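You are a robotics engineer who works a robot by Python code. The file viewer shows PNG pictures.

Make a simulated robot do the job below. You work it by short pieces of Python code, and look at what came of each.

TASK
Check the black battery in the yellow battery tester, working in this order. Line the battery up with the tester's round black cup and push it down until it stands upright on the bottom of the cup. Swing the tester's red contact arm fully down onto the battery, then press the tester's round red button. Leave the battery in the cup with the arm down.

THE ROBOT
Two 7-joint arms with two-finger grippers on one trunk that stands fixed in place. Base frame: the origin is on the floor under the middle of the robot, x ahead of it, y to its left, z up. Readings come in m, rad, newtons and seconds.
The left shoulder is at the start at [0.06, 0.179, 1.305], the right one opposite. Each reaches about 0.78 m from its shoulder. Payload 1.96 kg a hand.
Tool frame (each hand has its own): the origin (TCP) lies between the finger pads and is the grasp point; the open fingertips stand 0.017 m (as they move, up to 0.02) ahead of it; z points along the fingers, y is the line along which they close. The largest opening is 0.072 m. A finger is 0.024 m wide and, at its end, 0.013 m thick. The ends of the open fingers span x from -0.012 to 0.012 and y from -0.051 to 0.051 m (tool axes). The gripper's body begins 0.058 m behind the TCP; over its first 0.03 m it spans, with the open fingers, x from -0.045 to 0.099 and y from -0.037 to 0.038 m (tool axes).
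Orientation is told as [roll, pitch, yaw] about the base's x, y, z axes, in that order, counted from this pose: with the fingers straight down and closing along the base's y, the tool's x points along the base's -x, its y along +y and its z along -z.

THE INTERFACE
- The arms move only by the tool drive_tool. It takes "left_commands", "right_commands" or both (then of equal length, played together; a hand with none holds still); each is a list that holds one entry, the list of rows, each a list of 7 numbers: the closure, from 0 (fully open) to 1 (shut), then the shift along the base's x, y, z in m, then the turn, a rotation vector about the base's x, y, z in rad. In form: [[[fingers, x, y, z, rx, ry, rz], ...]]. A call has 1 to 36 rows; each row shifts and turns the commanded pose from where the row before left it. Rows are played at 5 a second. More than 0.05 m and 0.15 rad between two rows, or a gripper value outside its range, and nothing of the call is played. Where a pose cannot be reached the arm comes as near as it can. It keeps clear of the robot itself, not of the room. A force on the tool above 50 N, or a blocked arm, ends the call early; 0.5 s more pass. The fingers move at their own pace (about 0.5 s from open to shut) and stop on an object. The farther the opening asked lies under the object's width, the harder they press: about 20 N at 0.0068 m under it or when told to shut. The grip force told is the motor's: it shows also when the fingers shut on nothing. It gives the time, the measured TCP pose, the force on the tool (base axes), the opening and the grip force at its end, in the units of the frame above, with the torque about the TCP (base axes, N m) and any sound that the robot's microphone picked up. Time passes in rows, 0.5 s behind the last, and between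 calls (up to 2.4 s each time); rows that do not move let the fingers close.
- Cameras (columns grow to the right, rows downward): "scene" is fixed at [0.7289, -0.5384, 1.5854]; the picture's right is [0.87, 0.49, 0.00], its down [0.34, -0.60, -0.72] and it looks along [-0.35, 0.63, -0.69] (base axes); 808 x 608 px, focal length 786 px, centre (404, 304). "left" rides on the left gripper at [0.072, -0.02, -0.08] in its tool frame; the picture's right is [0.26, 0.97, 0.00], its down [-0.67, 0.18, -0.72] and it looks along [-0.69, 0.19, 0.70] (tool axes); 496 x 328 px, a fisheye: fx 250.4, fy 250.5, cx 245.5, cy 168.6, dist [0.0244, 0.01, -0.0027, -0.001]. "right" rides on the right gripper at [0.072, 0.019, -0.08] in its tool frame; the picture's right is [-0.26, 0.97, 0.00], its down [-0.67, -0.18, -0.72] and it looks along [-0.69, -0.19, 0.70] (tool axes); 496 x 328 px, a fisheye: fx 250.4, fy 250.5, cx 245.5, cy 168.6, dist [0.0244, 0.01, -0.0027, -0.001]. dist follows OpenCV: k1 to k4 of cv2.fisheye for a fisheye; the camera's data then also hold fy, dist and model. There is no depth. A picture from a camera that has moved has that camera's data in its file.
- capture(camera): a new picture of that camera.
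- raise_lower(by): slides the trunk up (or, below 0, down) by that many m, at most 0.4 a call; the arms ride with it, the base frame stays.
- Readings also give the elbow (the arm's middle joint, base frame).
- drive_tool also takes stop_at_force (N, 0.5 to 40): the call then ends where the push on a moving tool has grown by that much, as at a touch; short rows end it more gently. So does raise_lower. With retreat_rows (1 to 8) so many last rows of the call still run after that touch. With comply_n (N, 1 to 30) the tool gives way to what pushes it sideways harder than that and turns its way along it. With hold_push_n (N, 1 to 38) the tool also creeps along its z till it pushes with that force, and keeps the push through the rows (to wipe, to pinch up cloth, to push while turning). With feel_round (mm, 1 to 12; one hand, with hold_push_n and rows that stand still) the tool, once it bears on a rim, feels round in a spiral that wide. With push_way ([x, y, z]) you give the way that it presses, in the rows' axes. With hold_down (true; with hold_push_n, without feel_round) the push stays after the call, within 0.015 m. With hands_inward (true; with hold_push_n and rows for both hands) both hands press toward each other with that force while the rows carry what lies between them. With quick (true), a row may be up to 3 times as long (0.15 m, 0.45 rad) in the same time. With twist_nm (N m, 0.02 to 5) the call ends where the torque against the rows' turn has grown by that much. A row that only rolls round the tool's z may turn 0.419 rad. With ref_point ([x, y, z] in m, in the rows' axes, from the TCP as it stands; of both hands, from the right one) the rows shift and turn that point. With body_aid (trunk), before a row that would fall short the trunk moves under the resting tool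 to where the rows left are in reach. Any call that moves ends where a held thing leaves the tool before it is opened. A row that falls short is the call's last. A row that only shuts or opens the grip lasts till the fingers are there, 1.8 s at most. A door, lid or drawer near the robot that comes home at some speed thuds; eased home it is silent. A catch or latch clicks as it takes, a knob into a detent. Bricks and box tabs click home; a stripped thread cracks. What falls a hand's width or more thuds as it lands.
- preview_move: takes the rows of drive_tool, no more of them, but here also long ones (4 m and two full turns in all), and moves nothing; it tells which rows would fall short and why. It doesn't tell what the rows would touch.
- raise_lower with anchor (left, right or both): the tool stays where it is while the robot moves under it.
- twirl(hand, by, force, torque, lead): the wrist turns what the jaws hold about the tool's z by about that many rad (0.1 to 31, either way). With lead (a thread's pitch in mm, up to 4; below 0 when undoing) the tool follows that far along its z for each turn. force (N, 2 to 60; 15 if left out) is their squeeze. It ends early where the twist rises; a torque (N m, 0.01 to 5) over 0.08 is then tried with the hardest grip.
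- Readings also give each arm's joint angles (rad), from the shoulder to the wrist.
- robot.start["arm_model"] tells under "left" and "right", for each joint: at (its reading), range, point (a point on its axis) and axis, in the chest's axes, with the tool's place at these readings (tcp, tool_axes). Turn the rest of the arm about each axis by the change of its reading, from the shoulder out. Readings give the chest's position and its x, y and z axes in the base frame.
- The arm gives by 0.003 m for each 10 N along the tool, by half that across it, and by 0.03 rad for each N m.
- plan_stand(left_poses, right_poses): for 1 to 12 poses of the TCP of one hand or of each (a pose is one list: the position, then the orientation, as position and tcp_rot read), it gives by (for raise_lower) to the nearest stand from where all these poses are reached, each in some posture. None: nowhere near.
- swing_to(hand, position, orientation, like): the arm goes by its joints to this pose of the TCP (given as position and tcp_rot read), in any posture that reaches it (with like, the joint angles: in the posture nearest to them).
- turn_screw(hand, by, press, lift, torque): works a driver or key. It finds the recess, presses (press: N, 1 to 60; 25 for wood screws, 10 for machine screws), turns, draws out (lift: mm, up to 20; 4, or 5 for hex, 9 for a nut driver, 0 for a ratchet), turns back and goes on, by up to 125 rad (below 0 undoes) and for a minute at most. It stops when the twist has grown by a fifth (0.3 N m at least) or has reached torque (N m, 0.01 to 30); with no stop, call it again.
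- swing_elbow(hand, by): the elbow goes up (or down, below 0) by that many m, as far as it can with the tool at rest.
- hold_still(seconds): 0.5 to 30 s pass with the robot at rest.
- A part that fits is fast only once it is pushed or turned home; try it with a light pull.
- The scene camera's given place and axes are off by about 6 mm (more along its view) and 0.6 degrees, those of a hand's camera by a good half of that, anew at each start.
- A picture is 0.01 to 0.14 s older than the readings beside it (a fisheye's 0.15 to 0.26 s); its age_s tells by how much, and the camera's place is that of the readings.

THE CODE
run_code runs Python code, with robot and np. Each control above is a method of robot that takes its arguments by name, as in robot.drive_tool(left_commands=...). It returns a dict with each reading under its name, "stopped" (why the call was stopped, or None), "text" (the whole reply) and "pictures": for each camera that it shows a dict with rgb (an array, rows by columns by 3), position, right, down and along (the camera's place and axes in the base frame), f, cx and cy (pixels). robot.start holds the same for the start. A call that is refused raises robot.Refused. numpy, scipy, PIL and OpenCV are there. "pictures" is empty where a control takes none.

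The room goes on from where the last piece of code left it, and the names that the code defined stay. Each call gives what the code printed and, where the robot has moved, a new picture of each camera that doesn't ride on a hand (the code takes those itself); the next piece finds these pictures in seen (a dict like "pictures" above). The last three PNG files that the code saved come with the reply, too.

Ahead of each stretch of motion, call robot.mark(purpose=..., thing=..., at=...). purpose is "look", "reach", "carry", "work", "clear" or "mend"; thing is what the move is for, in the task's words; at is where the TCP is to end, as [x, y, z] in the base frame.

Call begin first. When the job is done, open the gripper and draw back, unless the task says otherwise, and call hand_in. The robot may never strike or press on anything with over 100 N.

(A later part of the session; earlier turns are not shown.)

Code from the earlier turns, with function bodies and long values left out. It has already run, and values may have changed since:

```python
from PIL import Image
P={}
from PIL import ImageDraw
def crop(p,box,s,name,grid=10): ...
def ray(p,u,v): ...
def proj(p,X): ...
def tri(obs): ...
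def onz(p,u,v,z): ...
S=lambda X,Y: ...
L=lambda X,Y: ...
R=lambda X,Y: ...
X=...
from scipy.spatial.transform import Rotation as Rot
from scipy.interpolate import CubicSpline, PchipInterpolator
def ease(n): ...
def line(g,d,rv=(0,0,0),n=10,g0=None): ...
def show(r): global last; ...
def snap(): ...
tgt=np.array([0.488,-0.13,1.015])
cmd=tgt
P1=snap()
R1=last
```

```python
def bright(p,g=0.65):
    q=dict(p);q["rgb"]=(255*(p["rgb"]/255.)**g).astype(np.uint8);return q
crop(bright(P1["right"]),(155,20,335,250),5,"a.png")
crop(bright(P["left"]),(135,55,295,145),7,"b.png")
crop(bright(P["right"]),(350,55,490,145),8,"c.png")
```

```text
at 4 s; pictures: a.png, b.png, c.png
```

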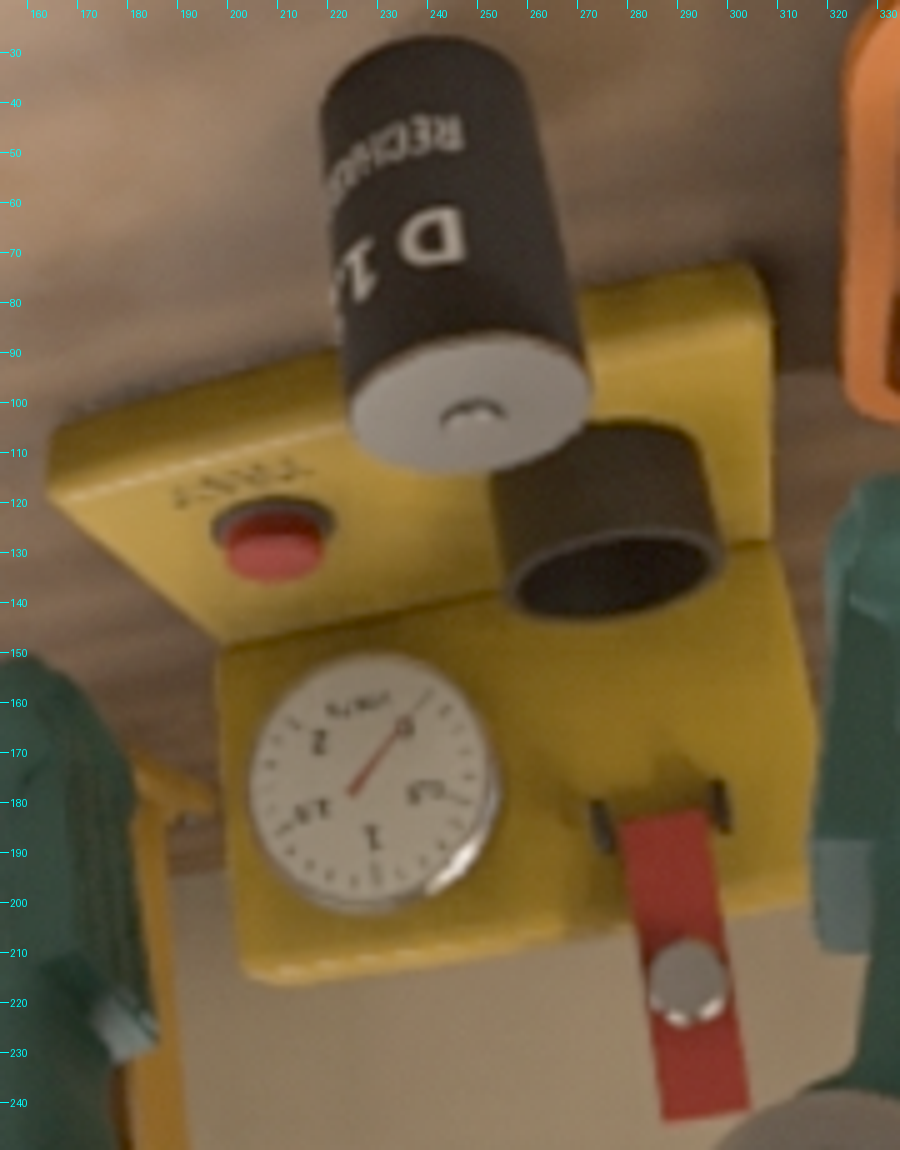

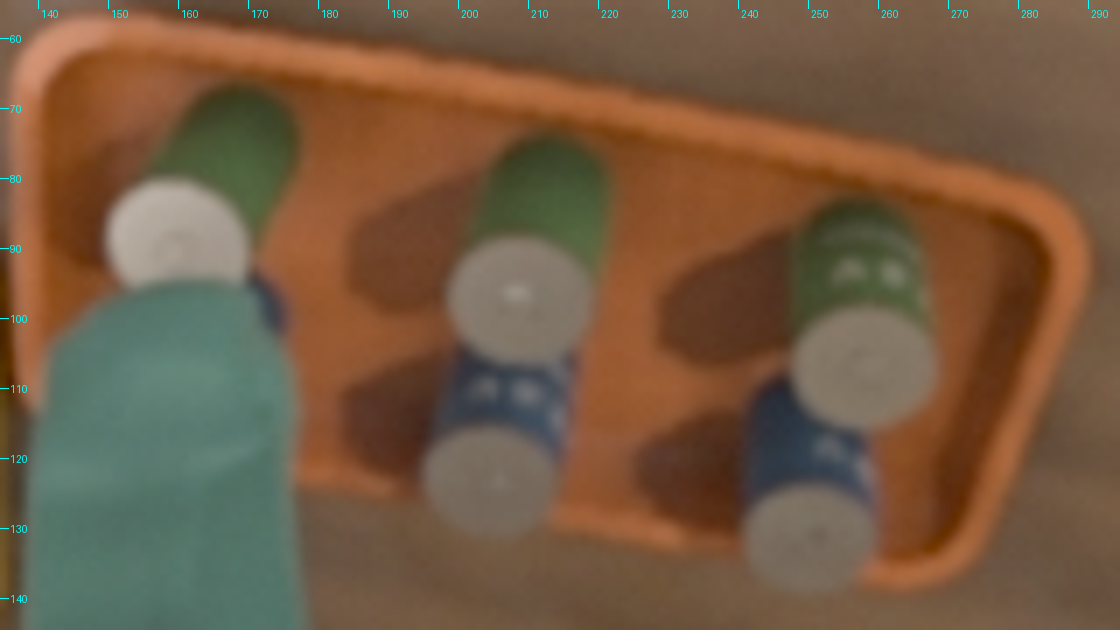

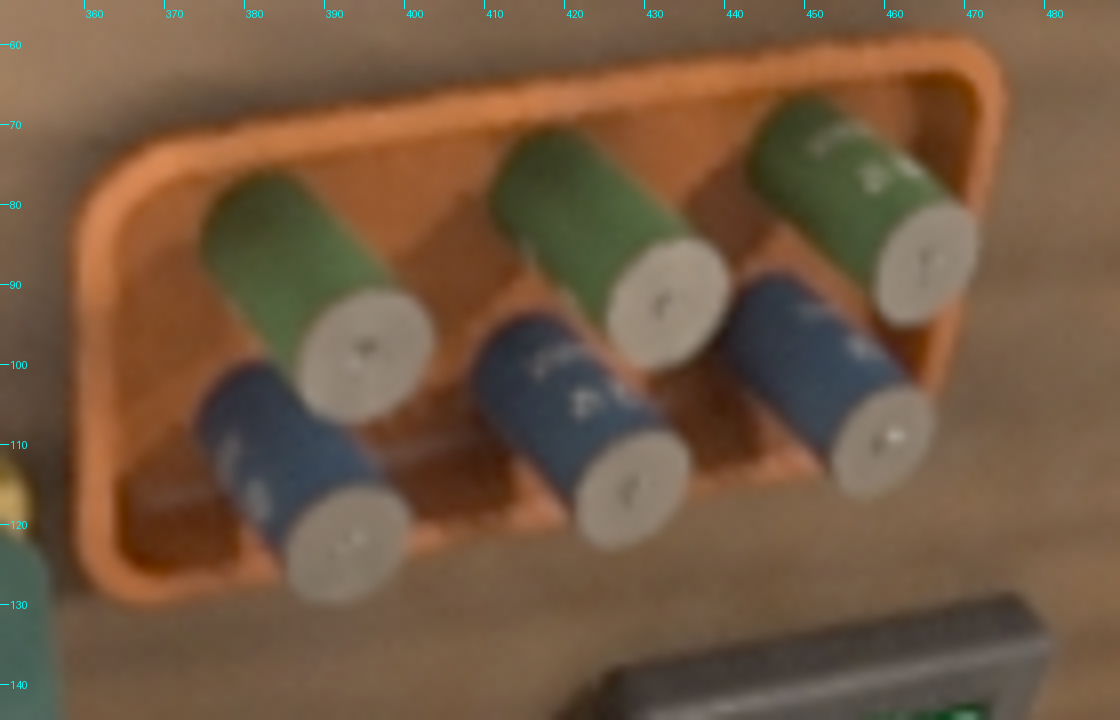

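```python
from scipy.optimize import least_squares
V={"s":(P["scene"],"s"),"l0":(P["left"],"l"),"r0":(P["right"],"r"),"r1":(P1["right"],"r")}
def mk(v,x0,y0,s): return lambda X,Y,sig=0.5:(v,x0+X/s-.5,y0+Y/s-.5,sig)
S=mk("s",395,410,5);S2=mk("s",420,250,5);S3=mk("s",480,410,8);L=mk("l0",45,45,8);L2=mk("l0",135,55,7);R=mk("r0",265,70,8);R2=mk("r0",350,55,8);Q=mk("r1",155,20,5);Q2=mk("r1",0,0,3)
OBS={
"bat":[S(152,177),L(415,263),R(543,298),Q(471,405)],
"button":[S(427,713),L(293,492),R(290,575),Q(275,559)],
"cup":[S3(352,623),L(516,608),Q(613,575)],
"tipn":[S3(724,208),L(303,1037,1),Q(663,1123)],
"tipf":[S3(788,79),L(380,1058,1),Q(751,1110)],
"g1":[S2(295,569),L2(178,243),R2(365,356),Q2(1230,241,.7)],
"g2":[S2(438,327),L2(520,299),R2(668,304)],
"g3":[S2(564,112),L2(864,368),R2(927,263)],
"b1":[S2(530,657),R2(348,544),Q2(1176,339,.7)],
"b2":[S2(661,405),L2(491,481),R2(632,489),Q2(1387,304,.7)],
"b3":[S2(778,181),L2(809,538),R2(883,441)],
"h-":[S3(636,625,1.5),L(408,830,1.5),Q(602,826,1)],
"stud":[S3(686,325,1.5),L(392,938,1.5),Q(689,978)],
"gauge":[L(255,725,1),R(362,797,1.5),Q(371,779)],
}
def corr(p,c):
    B=np.stack([p["right"],p["down"],p["along"]],1)
    B2=B@Rot.from_rotvec(c[3:6]).as_matrix()
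    q=dict(p);q["position"]=p["position"]+B@c[:3];q["right"],q["down"],q["along"]=B2.T;return q
names=list(OBS)
def ba():
    global C,X,names
    names=list(OBS)
    X0=np.concatenate([tri([(V[o[0]][0],o[1],o[2]) for o in OBS[k]])[0] for k in names])
    sig=np.array([.004,.004,.007,.007,.007,.007]+[.0023]*3+[.004]*3+[.0023]*3+[.004]*3)
    def res(x):
        c={"s":x[:6],"l":x[6:12],"r":x[12:18]};out=list(x[:18]/sig)
        VV={k:corr(p,c[n]) for k,(p,n) in V.items()}
        XX=dict(zip(names,x[18:].reshape(-1,3)))
        for k in names:
            for v,u,w,s in OBS[k]:
                out+=list((proj(VV[v],XX[k])[0]-[u,w])/s)
        zs=np.array([XX[k][2] for k in["g1","g2","g3","b1","b2","b3"]]);out+=list((zs-zs.mean())/.0003)
        return np.array(out)
    s=least_squares(res,np.r_[np.zeros(18),X0],x_scale=0.001)
    cov=np.linalg.inv(s.jac.T@s.jac);sd=np.sqrt(np.diag(cov))
    C={"s":s.x[:6],"l":s.x[6:12],"r":s.x[12:18]};X=dict(zip(names,s.x[18:].reshape(-1,3)))
    print("cost",2*s.cost,len(s.fun)-len(s.x));print({k:v.round(4) for k,v in C.items()})
    for i,k in enumerate(names):print(k,X[k].round(4),sd[18+3*i:21+3*i].round(4))
ba()
r=robot.capture(camera="right");print(r["text"])
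```

```text
cost 28.233497602380314 56
{'s': array([ 0.0033, -0.002 ,  0.0117, -0.0031,  0.003 ,  0.0036]), 'l': array([-0.0023,  0.0037, -0.0016, -0.005 , -0.0041, -0.0009]), 'r': array([-0.0011, -0.0039, -0.0026,  0.0005,  0.0016, -0.0034])}
bat [ 0.5278 -0.1297  0.9598] [0.0016 0.0018 0.0017]
button [ 0.6158 -0.1895  0.9306] [0.0017 0.0019 0.0018]
cup [ 0.6262 -0.1191  0.9467] [0.0017 0.0018 0.0017]
tipn [ 0.6582 -0.1289  1.0595] [0.0017 0.0018 0.0015]
tipf [ 0.6582 -0.1101  1.0595] [0.0017 0.0018 0.0015]
g1 [ 0.5296 -0.0148  0.9647] [0.0016 0.0017 0.0017]
g2 [0.527  0.065  0.9648] [0.0016 0.0019 0.0017]
g3 [0.5244 0.1448 0.9649] [0.0017 0.002  0.0017]
b1 [ 0.5816 -0.0131  0.9647] [0.0016 0.0018 0.0017]
b2 [0.5789 0.0666 0.9648] [0.0017 0.0019 0.0017]
b3 [0.5762 0.1464 0.9648] [0.0018 0.0021 0.0017]
h- [ 0.6605 -0.1331  0.9916] [0.0021 0.002  0.0018]
stud [ 0.656  -0.1192  1.0289] [0.002  0.0018 0.0015]
gauge [ 0.6541 -0.1836  0.9728] [0.0034 0.0021 0.002 ]
taken
at 4 s; pictures: none, as the robot has not moved
```

```python
def toolR(r): return Rot.from_euler("xyz",r["right_tcp_rot"]).as_matrix()@np.diag([-1,1,-1])
def circ(c,r,n=60):
    t=np.linspace(0,2*np.pi,n);return np.array(c)+r*np.stack([np.cos(t),np.sin(t),0*t],1)
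def overlay(p,box,s,name,curves,g=0.65):
    im=crop(bright(p,g),box,s,name);d=ImageDraw.Draw(im)
    for cv,col in curves:
        uv=(proj(p,cv)-box[:2]+0.5)*s
        if len(uv)==1: d.ellipse([*(uv[0]-3),*(uv[0]+3)],outline=col)
        else: d.line([tuple(a) for a in uv],fill=col,width=1)
    im.save(name)
def fing(r,w=0.036):
    T=toolR(r);o=np.array(r["right_position"]);out=[]
    for sg in(1,-1):
        a=np.array([[-.012,w,.017],[.012,w,.017],[.012,w+.015,.017],[-.012,w+.015,.017],[-.012,w,.017],[-.012,w,-.02],[.012,w,-.02],[.012,w,.017]])*[1,sg,1]
        out.append((o+a@T.T,"yellow"))
    return out+[(o[None],"yellow")]
cv=[(circ(X["bat"],.0168),"red"),(circ(X["bat"]-[0,0,.059],.0168),"red"),(circ(X["cup"],.0235),"lime"),(circ(X["cup"],.0203),"lime"),(circ(X["cup"]-[0,0,.026],.0235),"lime"),(circ(X["button"],.011),"cyan")]+fing(R1)
overlay(corr(P1["scene"],C["s"]),(330,330,570,590),5,"a.png",cv)
overlay(corr(P1["right"],C["r"]),(130,20,370,250),5,"b.png",cv)
overlay(corr(P["scene"],C["s"]),(60,0,460,310),3,"c.png",fing(robot.start))
```

```text
at 4 s; pictures: a.png, b.png, c.png
```

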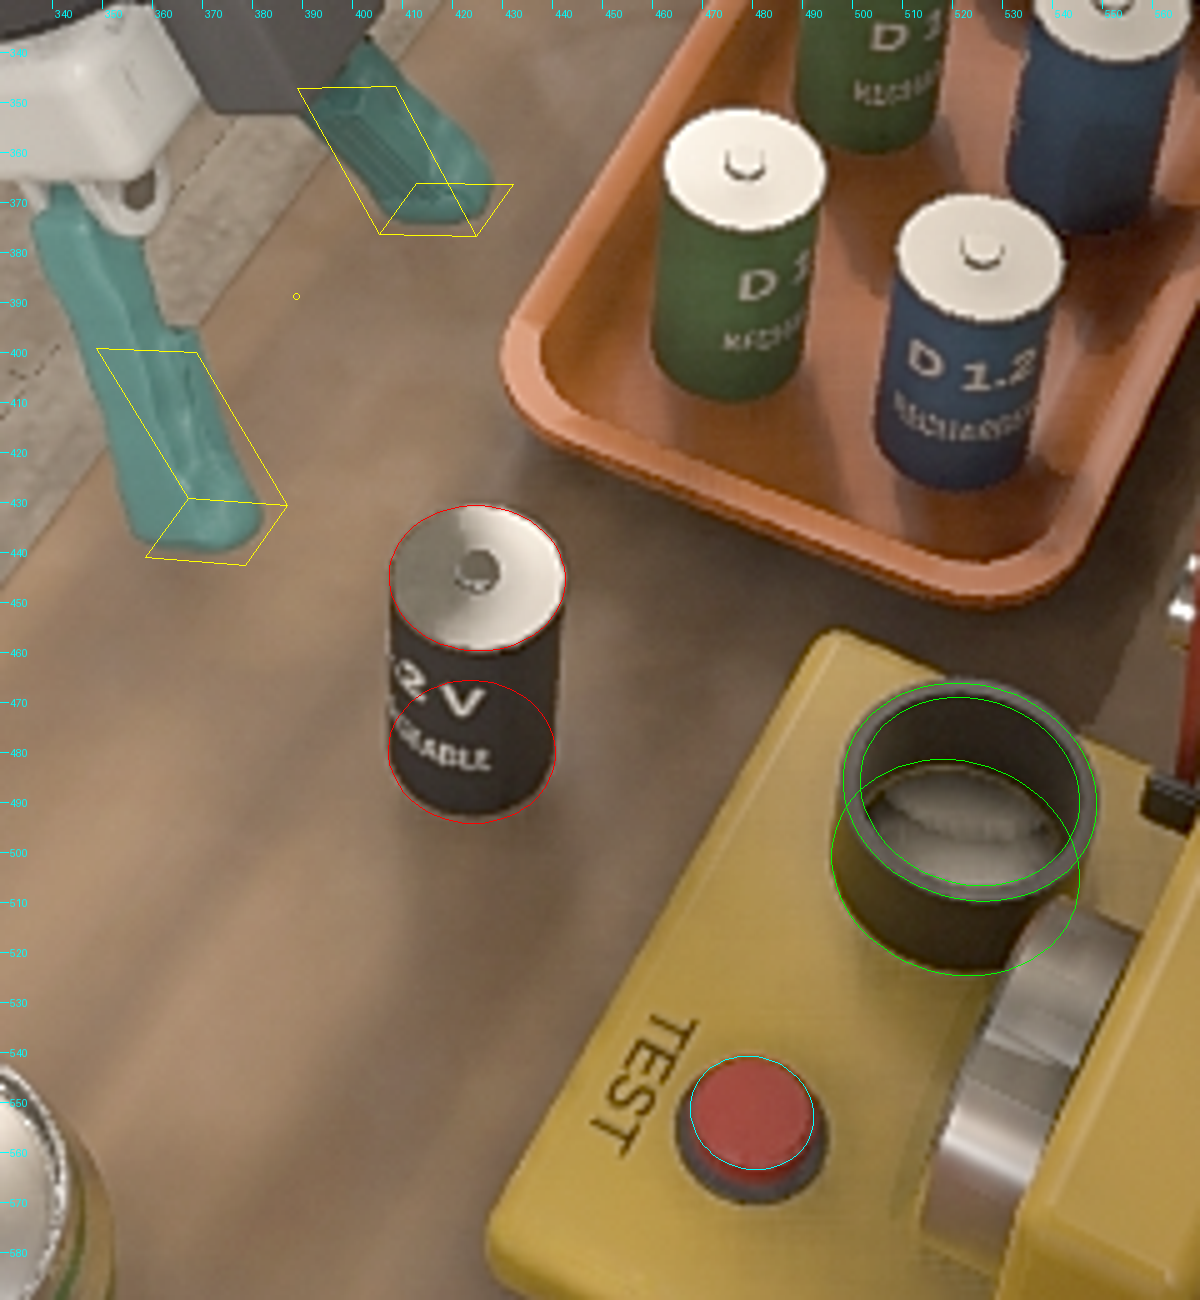

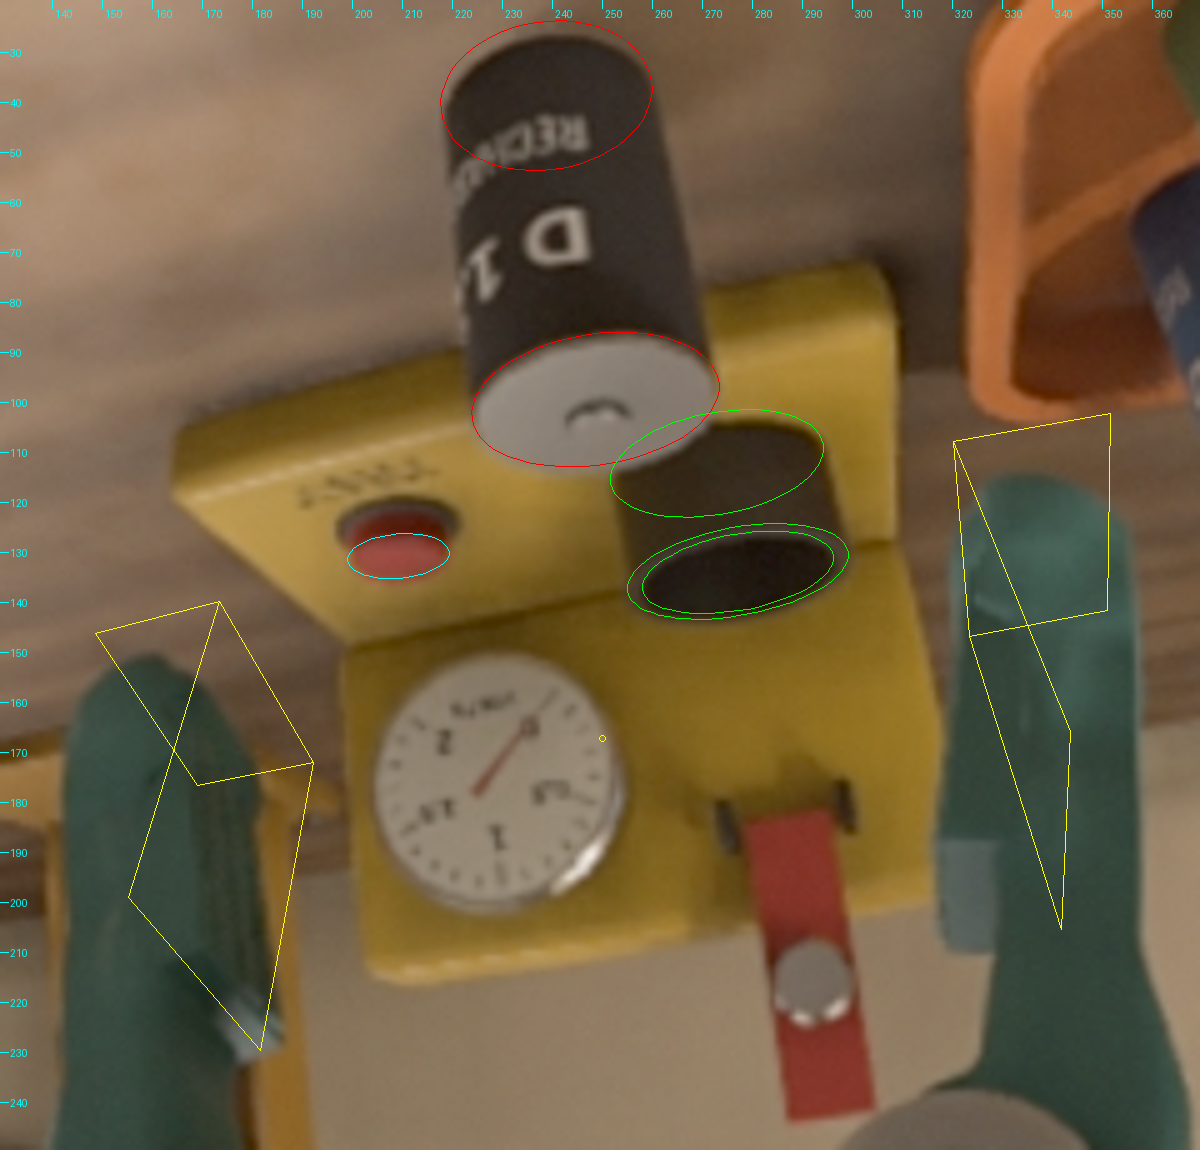

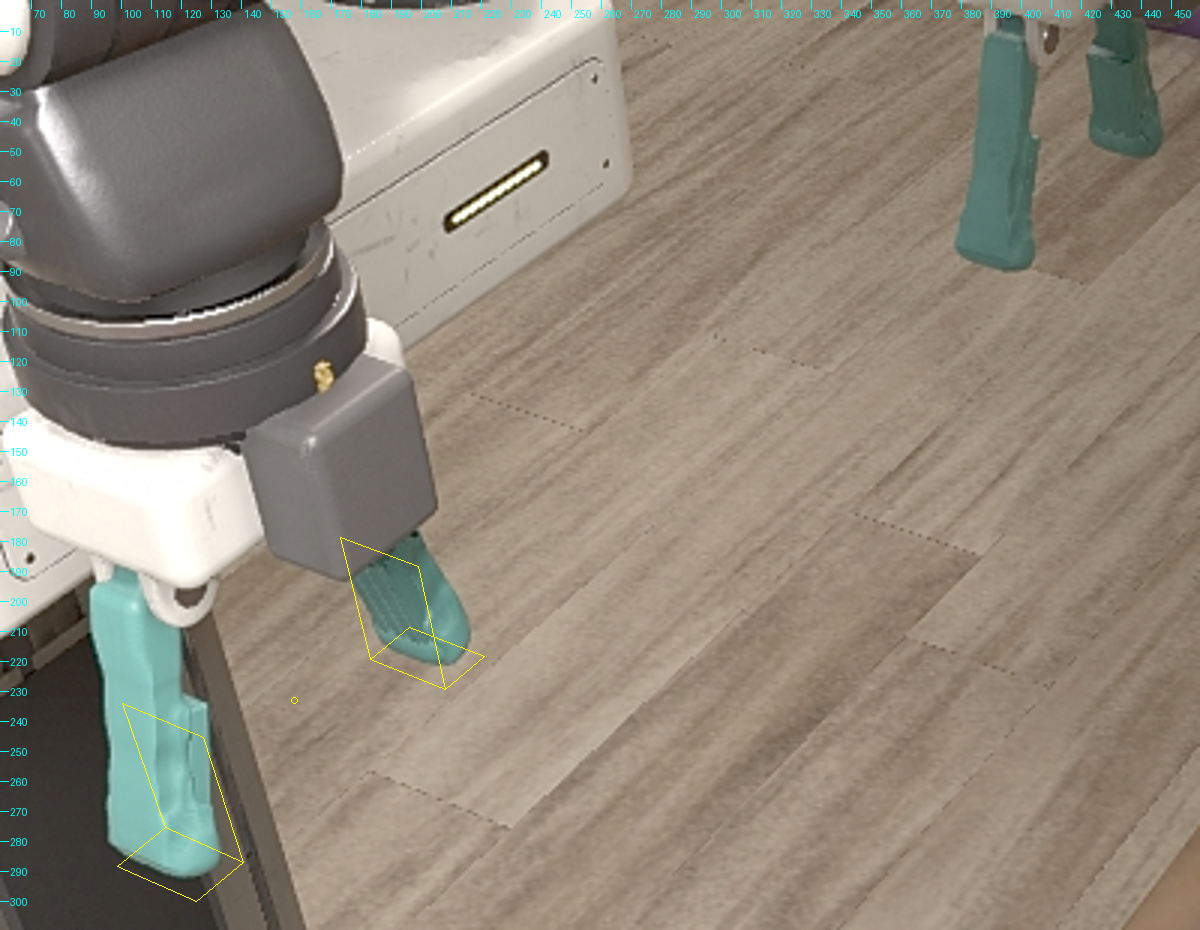

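```python
robot.mark(purpose="reach",thing="black battery",at=[0.5255,-0.1297,0.951])
show(robot.drive_tool(right_commands=[line(0.25,[0.037,-0.0008,-0.0662],n=7,g0=0)]))
P2=snap(); R2_=last
cv=[(circ(X["bat"],.0166),"red"),(circ(X["bat"]-[0,0,.0565],.0166),"red"),(circ(X["cup"],.0235),"lime"),(circ(X["cup"],.0203),"lime"),(circ(X["cup"]-[0,0,.0235],.0235),"lime"),(circ(X["button"],.011),"cyan")]+fing(last,last["right_width"]/2)
overlay(corr(P2["scene"],C["s"]),(350,370,570,590),5,"a.png",cv)
overlay(corr(P2["right"],C["r"]),(100,20,400,300),4,"b.png",cv)
print(P2["right"]["position"]-toolR(last)@[0.072,0.019,-0.08])
```

```text
stopped: None
time: 5.4
right_position: [0.5246, -0.1306, 0.9508]
right_tcp_rot: [0.003, -0.498, -0.002]
right_ft_force: [-0.3, -1.1, 0.5]
right_wrist_torque: [0.03, -0.01, 0.01]
right_width: 0.054
right_gripper_force: 0.0
right_joint angles: [-0.14, 1.061, -0.012, 1.791, 0.241, -0.215, -0.112]
right_elbow: [0.3094, -0.1443, 1.406]
right joints allow a turn about the tool's z of: [5.236, -5.061]
trunk travel left (down, up): [-0.85, 0.14]
chest position: [0.0033, -0.0004, 1.3056]
chest axes: [[1.0, 0.0, -0.002], [0.0, 1.0, 0.0001], [0.002, -0.0001, 1.0]]
[ 0.52365774 -0.12786287  0.95125926]
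at 5 s; pictures: scene, a.png, b.png
```

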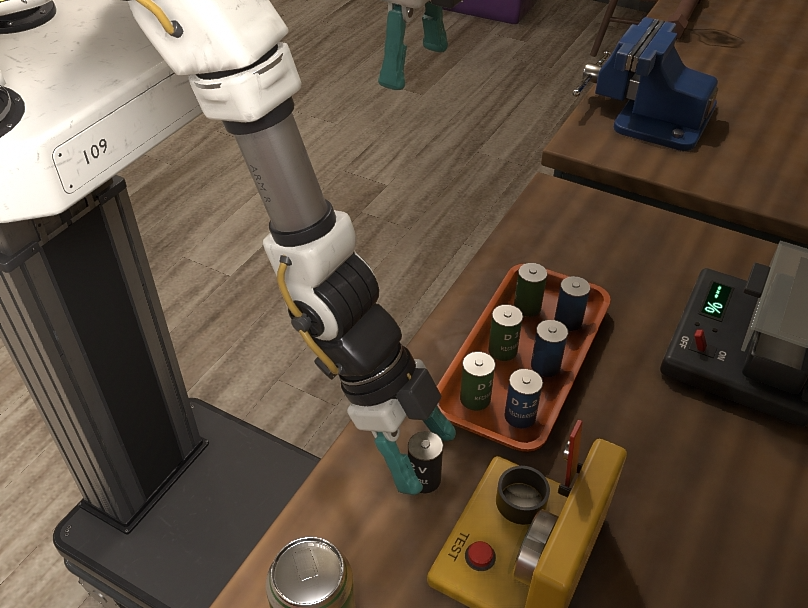

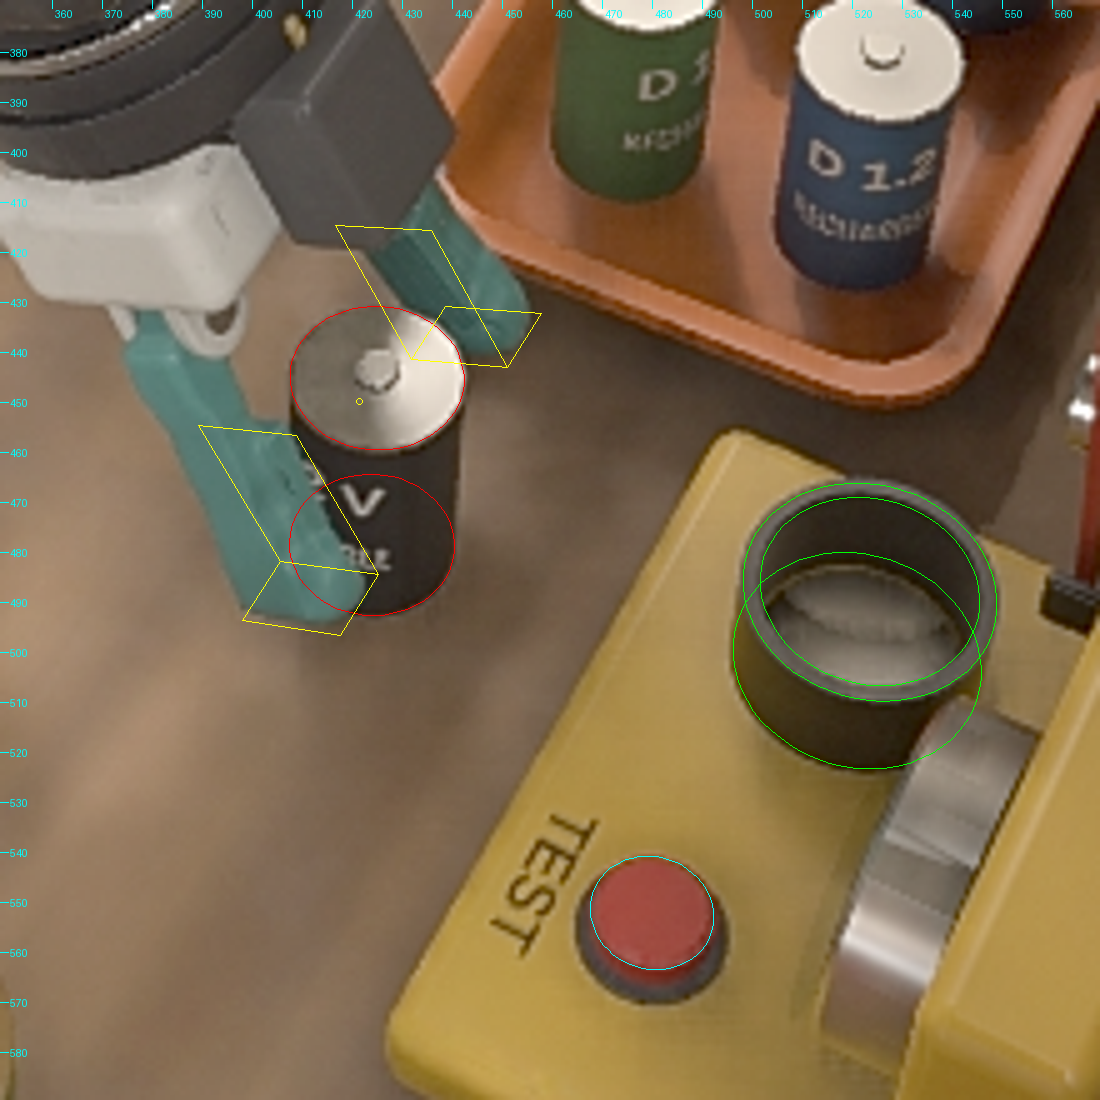

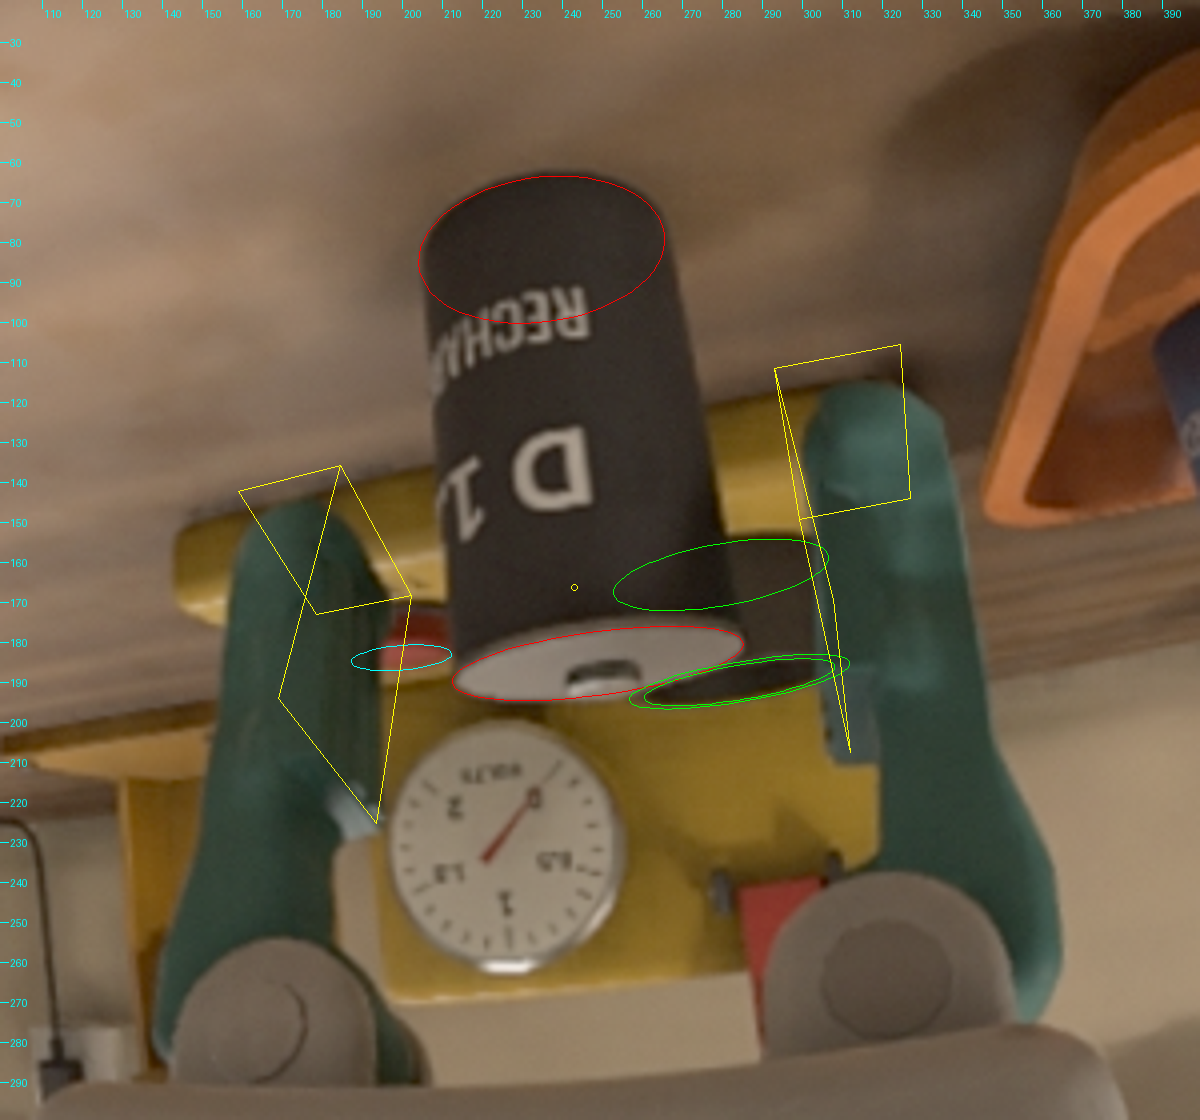

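```python
show(robot.drive_tool(right_commands=[[[0.42,0.0005,0,0,0,0,0],[0.56,0,0,0,0,0,0],[0.75,0,0,0,0,0,0],[1,0,0,0,0,0,0]]]))
P3=snap();R3=last
def path(g,wps,n,rv=(0,0,0),g0=None):
    wps=np.array(wps,float);t=np.r_[0,np.cumsum(np.linalg.norm(np.diff(wps,axis=0),axis=1))];t/=t[-1]
    s=ease(n);p=PchipInterpolator(t,wps)(s)
    return [[float(g if g0 is None else g0+(g-g0)*s[i+1]),*map(float,p[i+1]-p[i]),*map(float,np.array(rv)*(s[i+1]-s[i]))] for i in range(n)]
if 0.028<last["right_width"]<0.036 and last["right_gripper_force"]>10:
    robot.mark(purpose="carry",thing="black battery",at=[0.6235,-0.119,0.971])
    rows=path(1,[[0,0,0],[0.004,0,0.025],[0.022,0.002,0.05],[0.055,0.006,0.061],[0.085,0.0095,0.060],[0.0984,0.0106,0.053]],12)
    show(robot.drive_tool(right_commands=[rows]))
    P4=snap();R4=last
    d=np.array(R4["right_position"])-R3["right_position"];print(d,P4["right"]["position"]-P3["right"]["position"])
    b=X["bat"]+[0.0984,0.0106,0.053]
    cv=[(circ(b,.0166),"red"),(circ(b-[0,0,.0565],.0166),"red"),(circ(X["cup"],.0235),"lime"),(circ(X["cup"],.0203),"lime"),(circ(X["cup"]-[0,0,.0235],.0235),"lime"),(circ(X["button"],.011),"cyan")]
    overlay(corr(P4["scene"],C["s"]),(440,360,620,580),5,"a.png",cv)
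    overlay(corr(P4["right"],C["r"]),(80,0,380,280),4,"b.png",cv)
```

```text
stopped: None
time: 7.4
right_position: [0.5249, -0.1306, 0.9505]
right_tcp_rot: [-0.003, -0.499, 0.002]
right_ft_force: [0.4, -0.1, -0.1]
right_mean force: [0.32, -0.44, -0.15]
right_wrist_torque: [0.01, -0.01, -0.03]
right_width: 0.0328
right_gripper_force: 18.7
right_joint angles: [-0.152, 1.063, -0.023, 1.789, 0.25, -0.213, -0.112]
right_elbow: [0.3117, -0.1407, 1.4051]
right joints allow a turn about the tool's z of: [5.236, -5.061]
trunk travel left (down, up): [-0.85, 0.14]
chest position: [0.0033, -0.0004, 1.3056]
chest axes: [[1.0, 0.0, -0.002], [0.0, 1.0, 0.0001], [0.002, -0.0001, 1.0]]
stopped: None
time: 10.3
right_position: [0.624, -0.1209, 1.0024]
right_tcp_rot: [-0.003, -0.498, 0.002]
right_ft_force: [0.7, 0.5, -1.1]
right_wrist_torque: [-0.01, 0.0, -0.03]
right_width: 0.0328
right_gripper_force: 18.9
right_joint angles: [-0.241, 1.114, -0.164, 1.381, 0.293, 0.164, -0.073]
right_elbow: [0.3139, -0.1218, 1.3944]
right joints allow a turn about the tool's z of: [3.665, -4.014]
trunk travel left (down, up): [-0.85, 0.14]
chest position: [0.0026, -0.0006, 1.3049]
chest axes: [[1.0, 0.0, -0.0022], [0.0, 1.0, 0.0], [0.0022, 0.0, 1.0]]
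[0.0991 0.0097 0.0519] [0.0992 0.0085 0.0509]
at 10 s; pictures: scene, a.png, b.png
```

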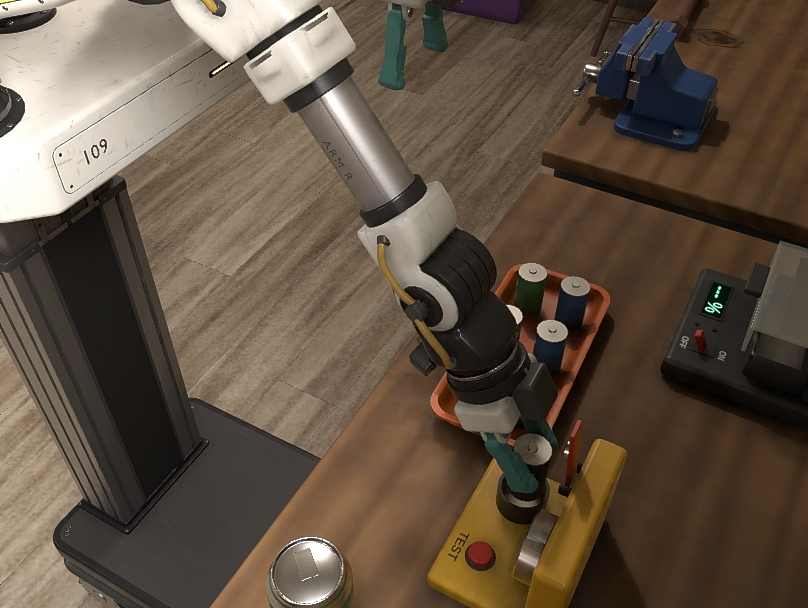

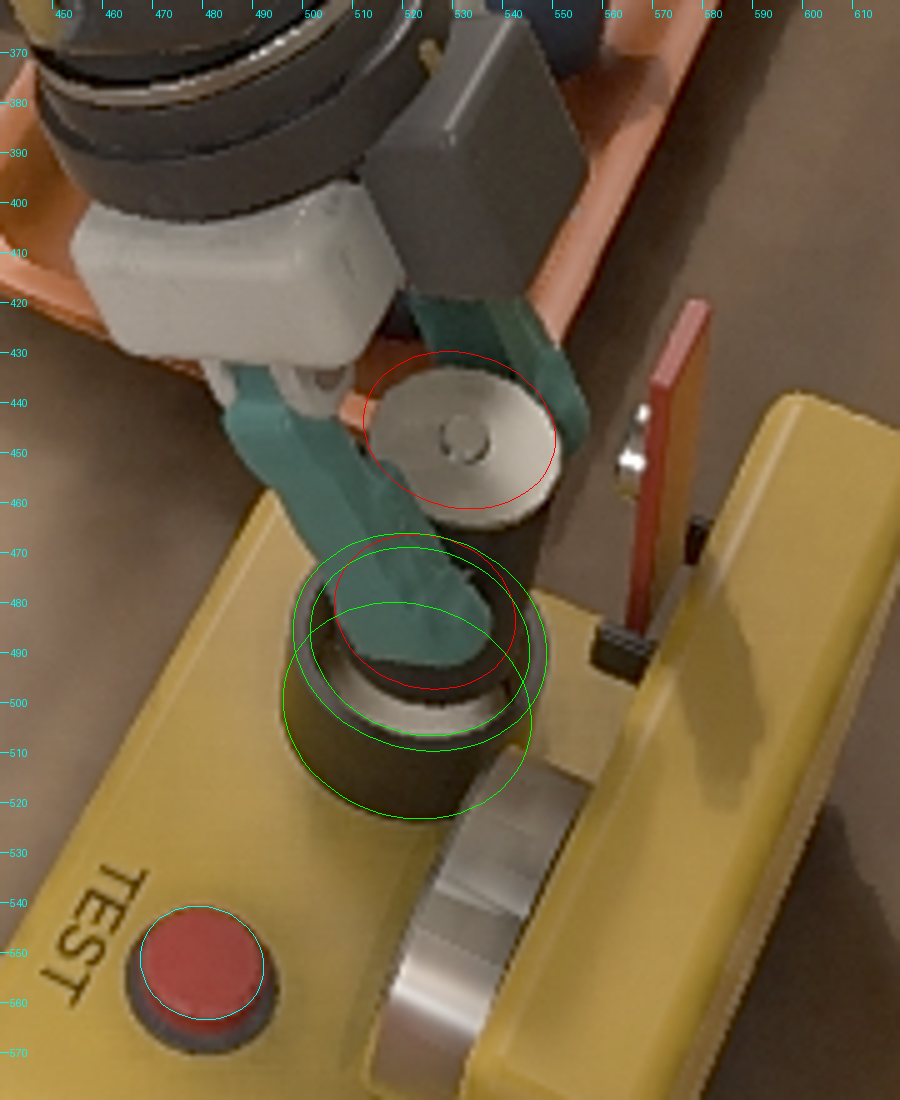

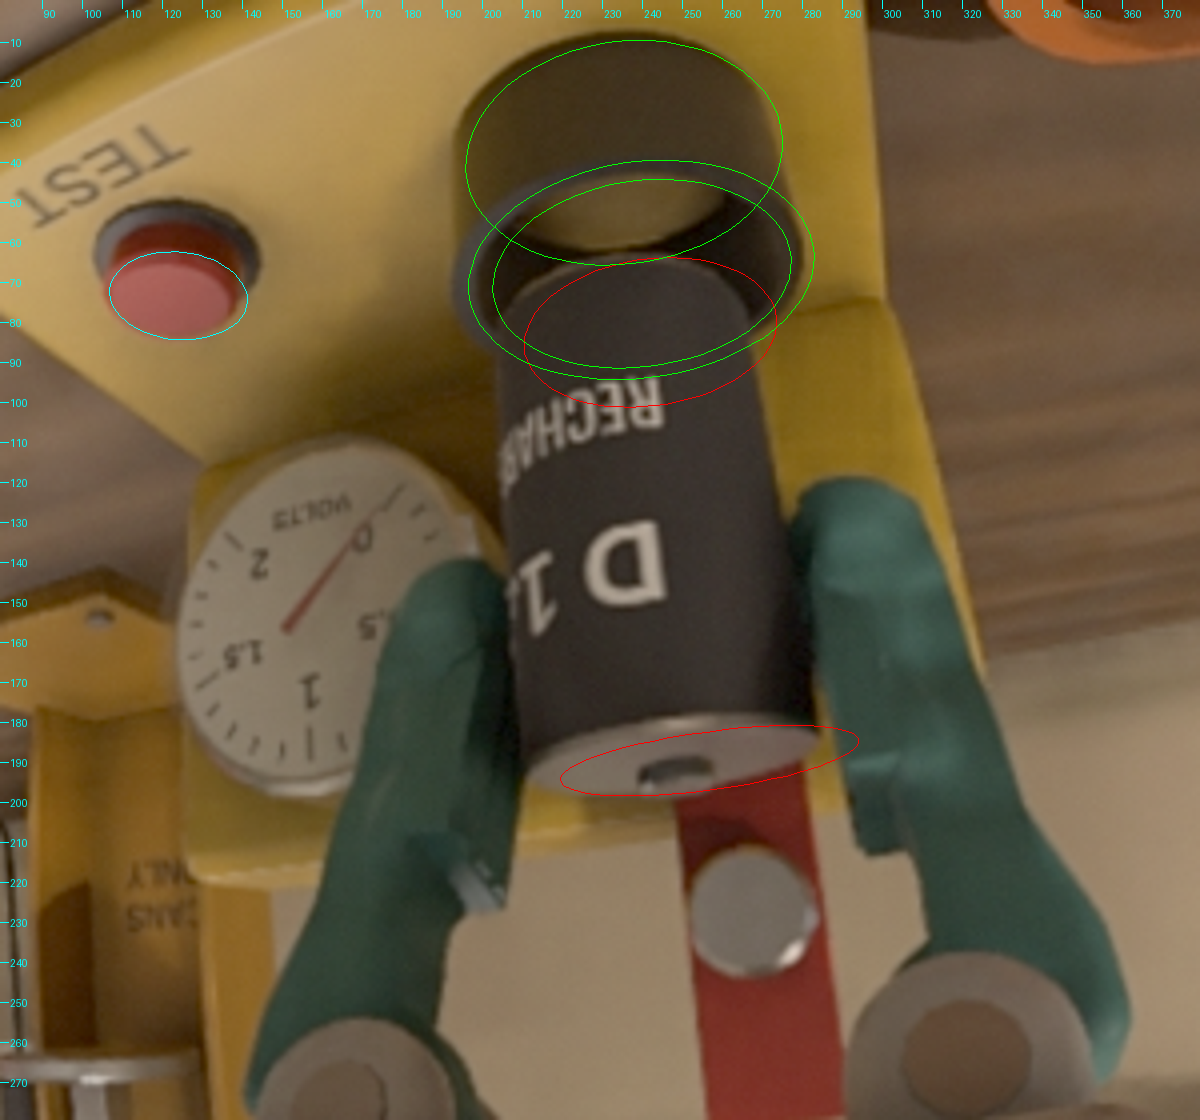

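```python
P4=snap()
b=X["bat"]+[0.0984,0.0106,0.053]+[0.0019,-0.0022,-0.0007]
cv=[(circ(b,.0166),"red"),(circ(b-[0,0,.0565],.0166),"red"),(circ(X["cup"],.024),"lime"),(circ(X["cup"],.0203),"lime"),(circ(X["cup"]-[0,0,.0235],.024),"lime"),(circ(X["button"],.011),"cyan")]
overlay(corr(P4["scene"],C["s"]),(480,410,600,540),8,"a.png",cv)
overlay(corr(P4["right"],C["r"]),(170,0,320,210),6,"b.png",cv,g=0.5)
print(P4["right"]["position"]-toolR(last)@[0.072,0.019,-0.08])
```

```text
[ 0.62367929 -0.12103699  1.00115942]
at 10 s; pictures: a.png, b.png
```

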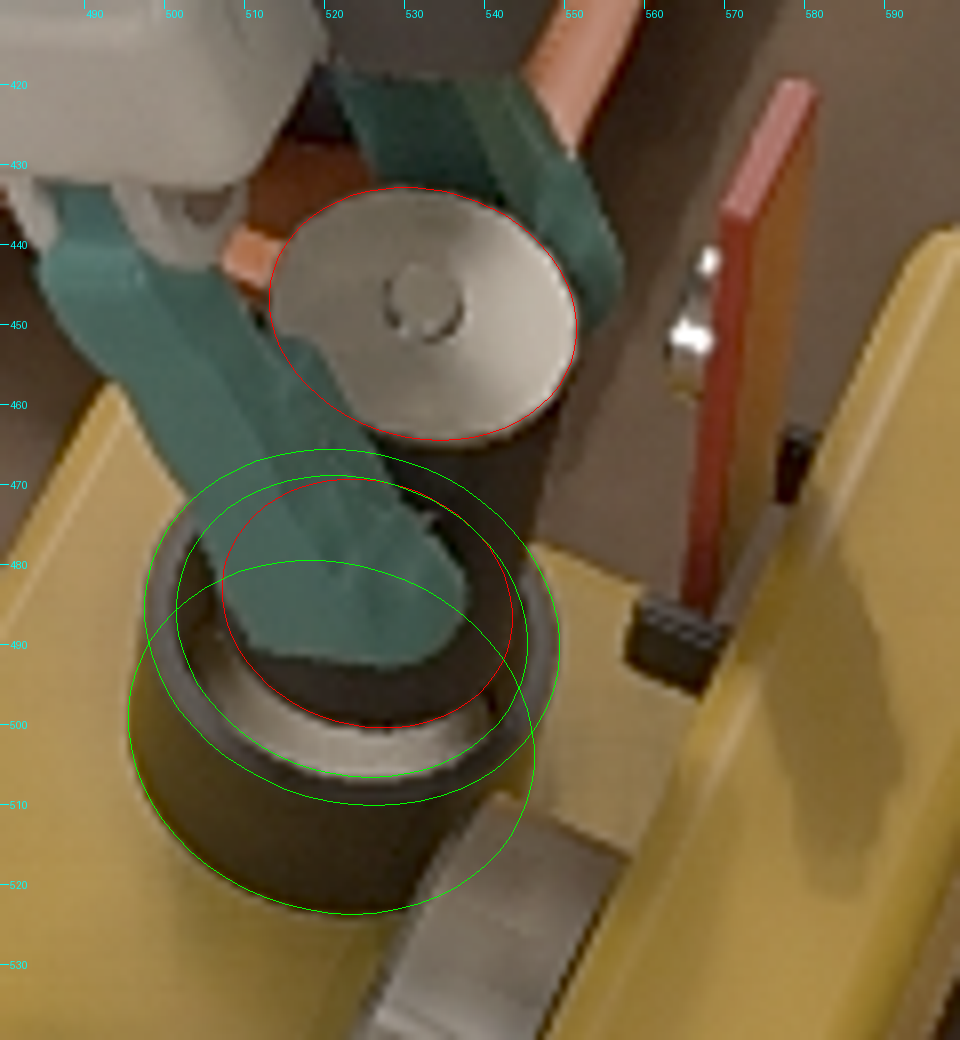

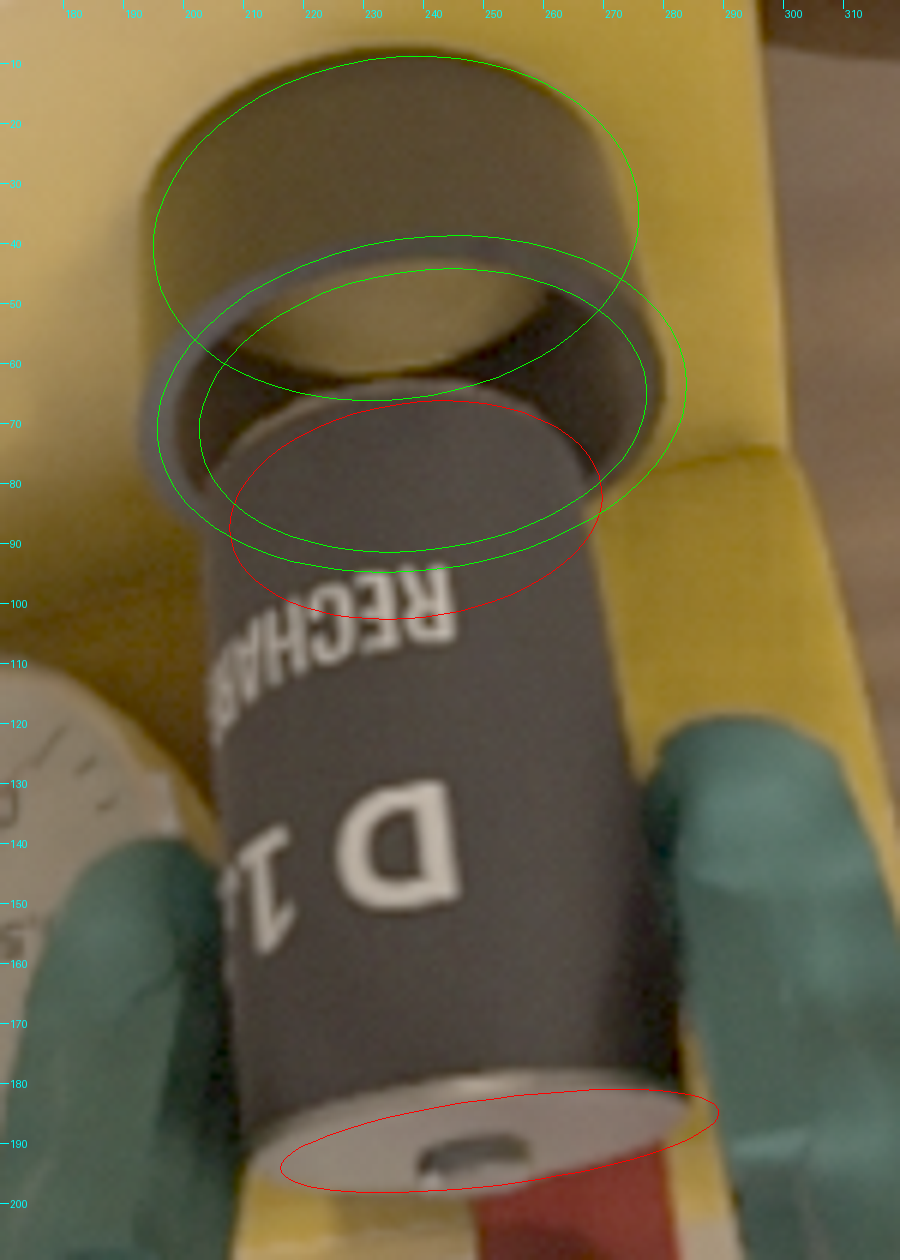

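```python
robot.mark(purpose="carry",thing="black battery",at=[0.6224,-0.1187,0.9705])
rows=[[1,-0.0009,0.0012,-0.002,0,0,0],[1,-0.0007,0.001,-0.003,0,0,0]]+[[1,0,0,-0.004,0,0,0]]*5+[[1,0,0,-0.003,0,0,0]]+[[1,0,0,-0.0015,0,0,0]]*6
show(robot.drive_tool(right_commands=[rows],stop_at_force=6))
P5=snap();R5=last
b=X["cup"]+[0,0,-0.0228+0.0565]
cv=[(circ(b,.0166),"red"),(circ(X["cup"],.024),"lime"),(circ(X["cup"],.0203),"lime"),(circ(X["button"],.011),"cyan")]
overlay(corr(P5["scene"],C["s"]),(470,410,600,550),7,"a.png",cv)
overlay(corr(P5["right"],C["r"]),(80,20,380,320),4,"b.png",cv)
```

```text
stopped: stopped in row 14 (right hand): the force on the tool changed by as much as was asked; the commanded pose now lies on the row's line, as far along as the tool got
time: 13.7
right_position: [0.6226, -0.1168, 0.97]
right_tcp_rot: [-0.003, -0.499, 0.002]
right_ft_force: [0.2, 0.0, 0.0]
right_wrist_torque: [0.02, -0.03, 0.01]
right_width: 0.0328
right_gripper_force: 18.7
right_joint angles: [-0.236, 1.203, -0.152, 1.326, 0.295, 0.126, -0.068]
right_elbow: [0.3188, -0.1231, 1.3714]
right joints allow a turn about the tool's z of: [3.84, -4.189]
trunk travel left (down, up): [-0.851, 0.139]
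chest position: [0.0025, -0.0005, 1.3049]
chest axes: [[1.0, 0.0, -0.0021], [0.0, 1.0, -0.0001], [0.0021, 0.0001, 1.0]]
stopped in row 14 (right hand): the force on the tool changed by as much as was asked; the commanded pose now lies on the row's line, as far along as the tool got
at 14 s; pictures: scene, a.png, b.png
```

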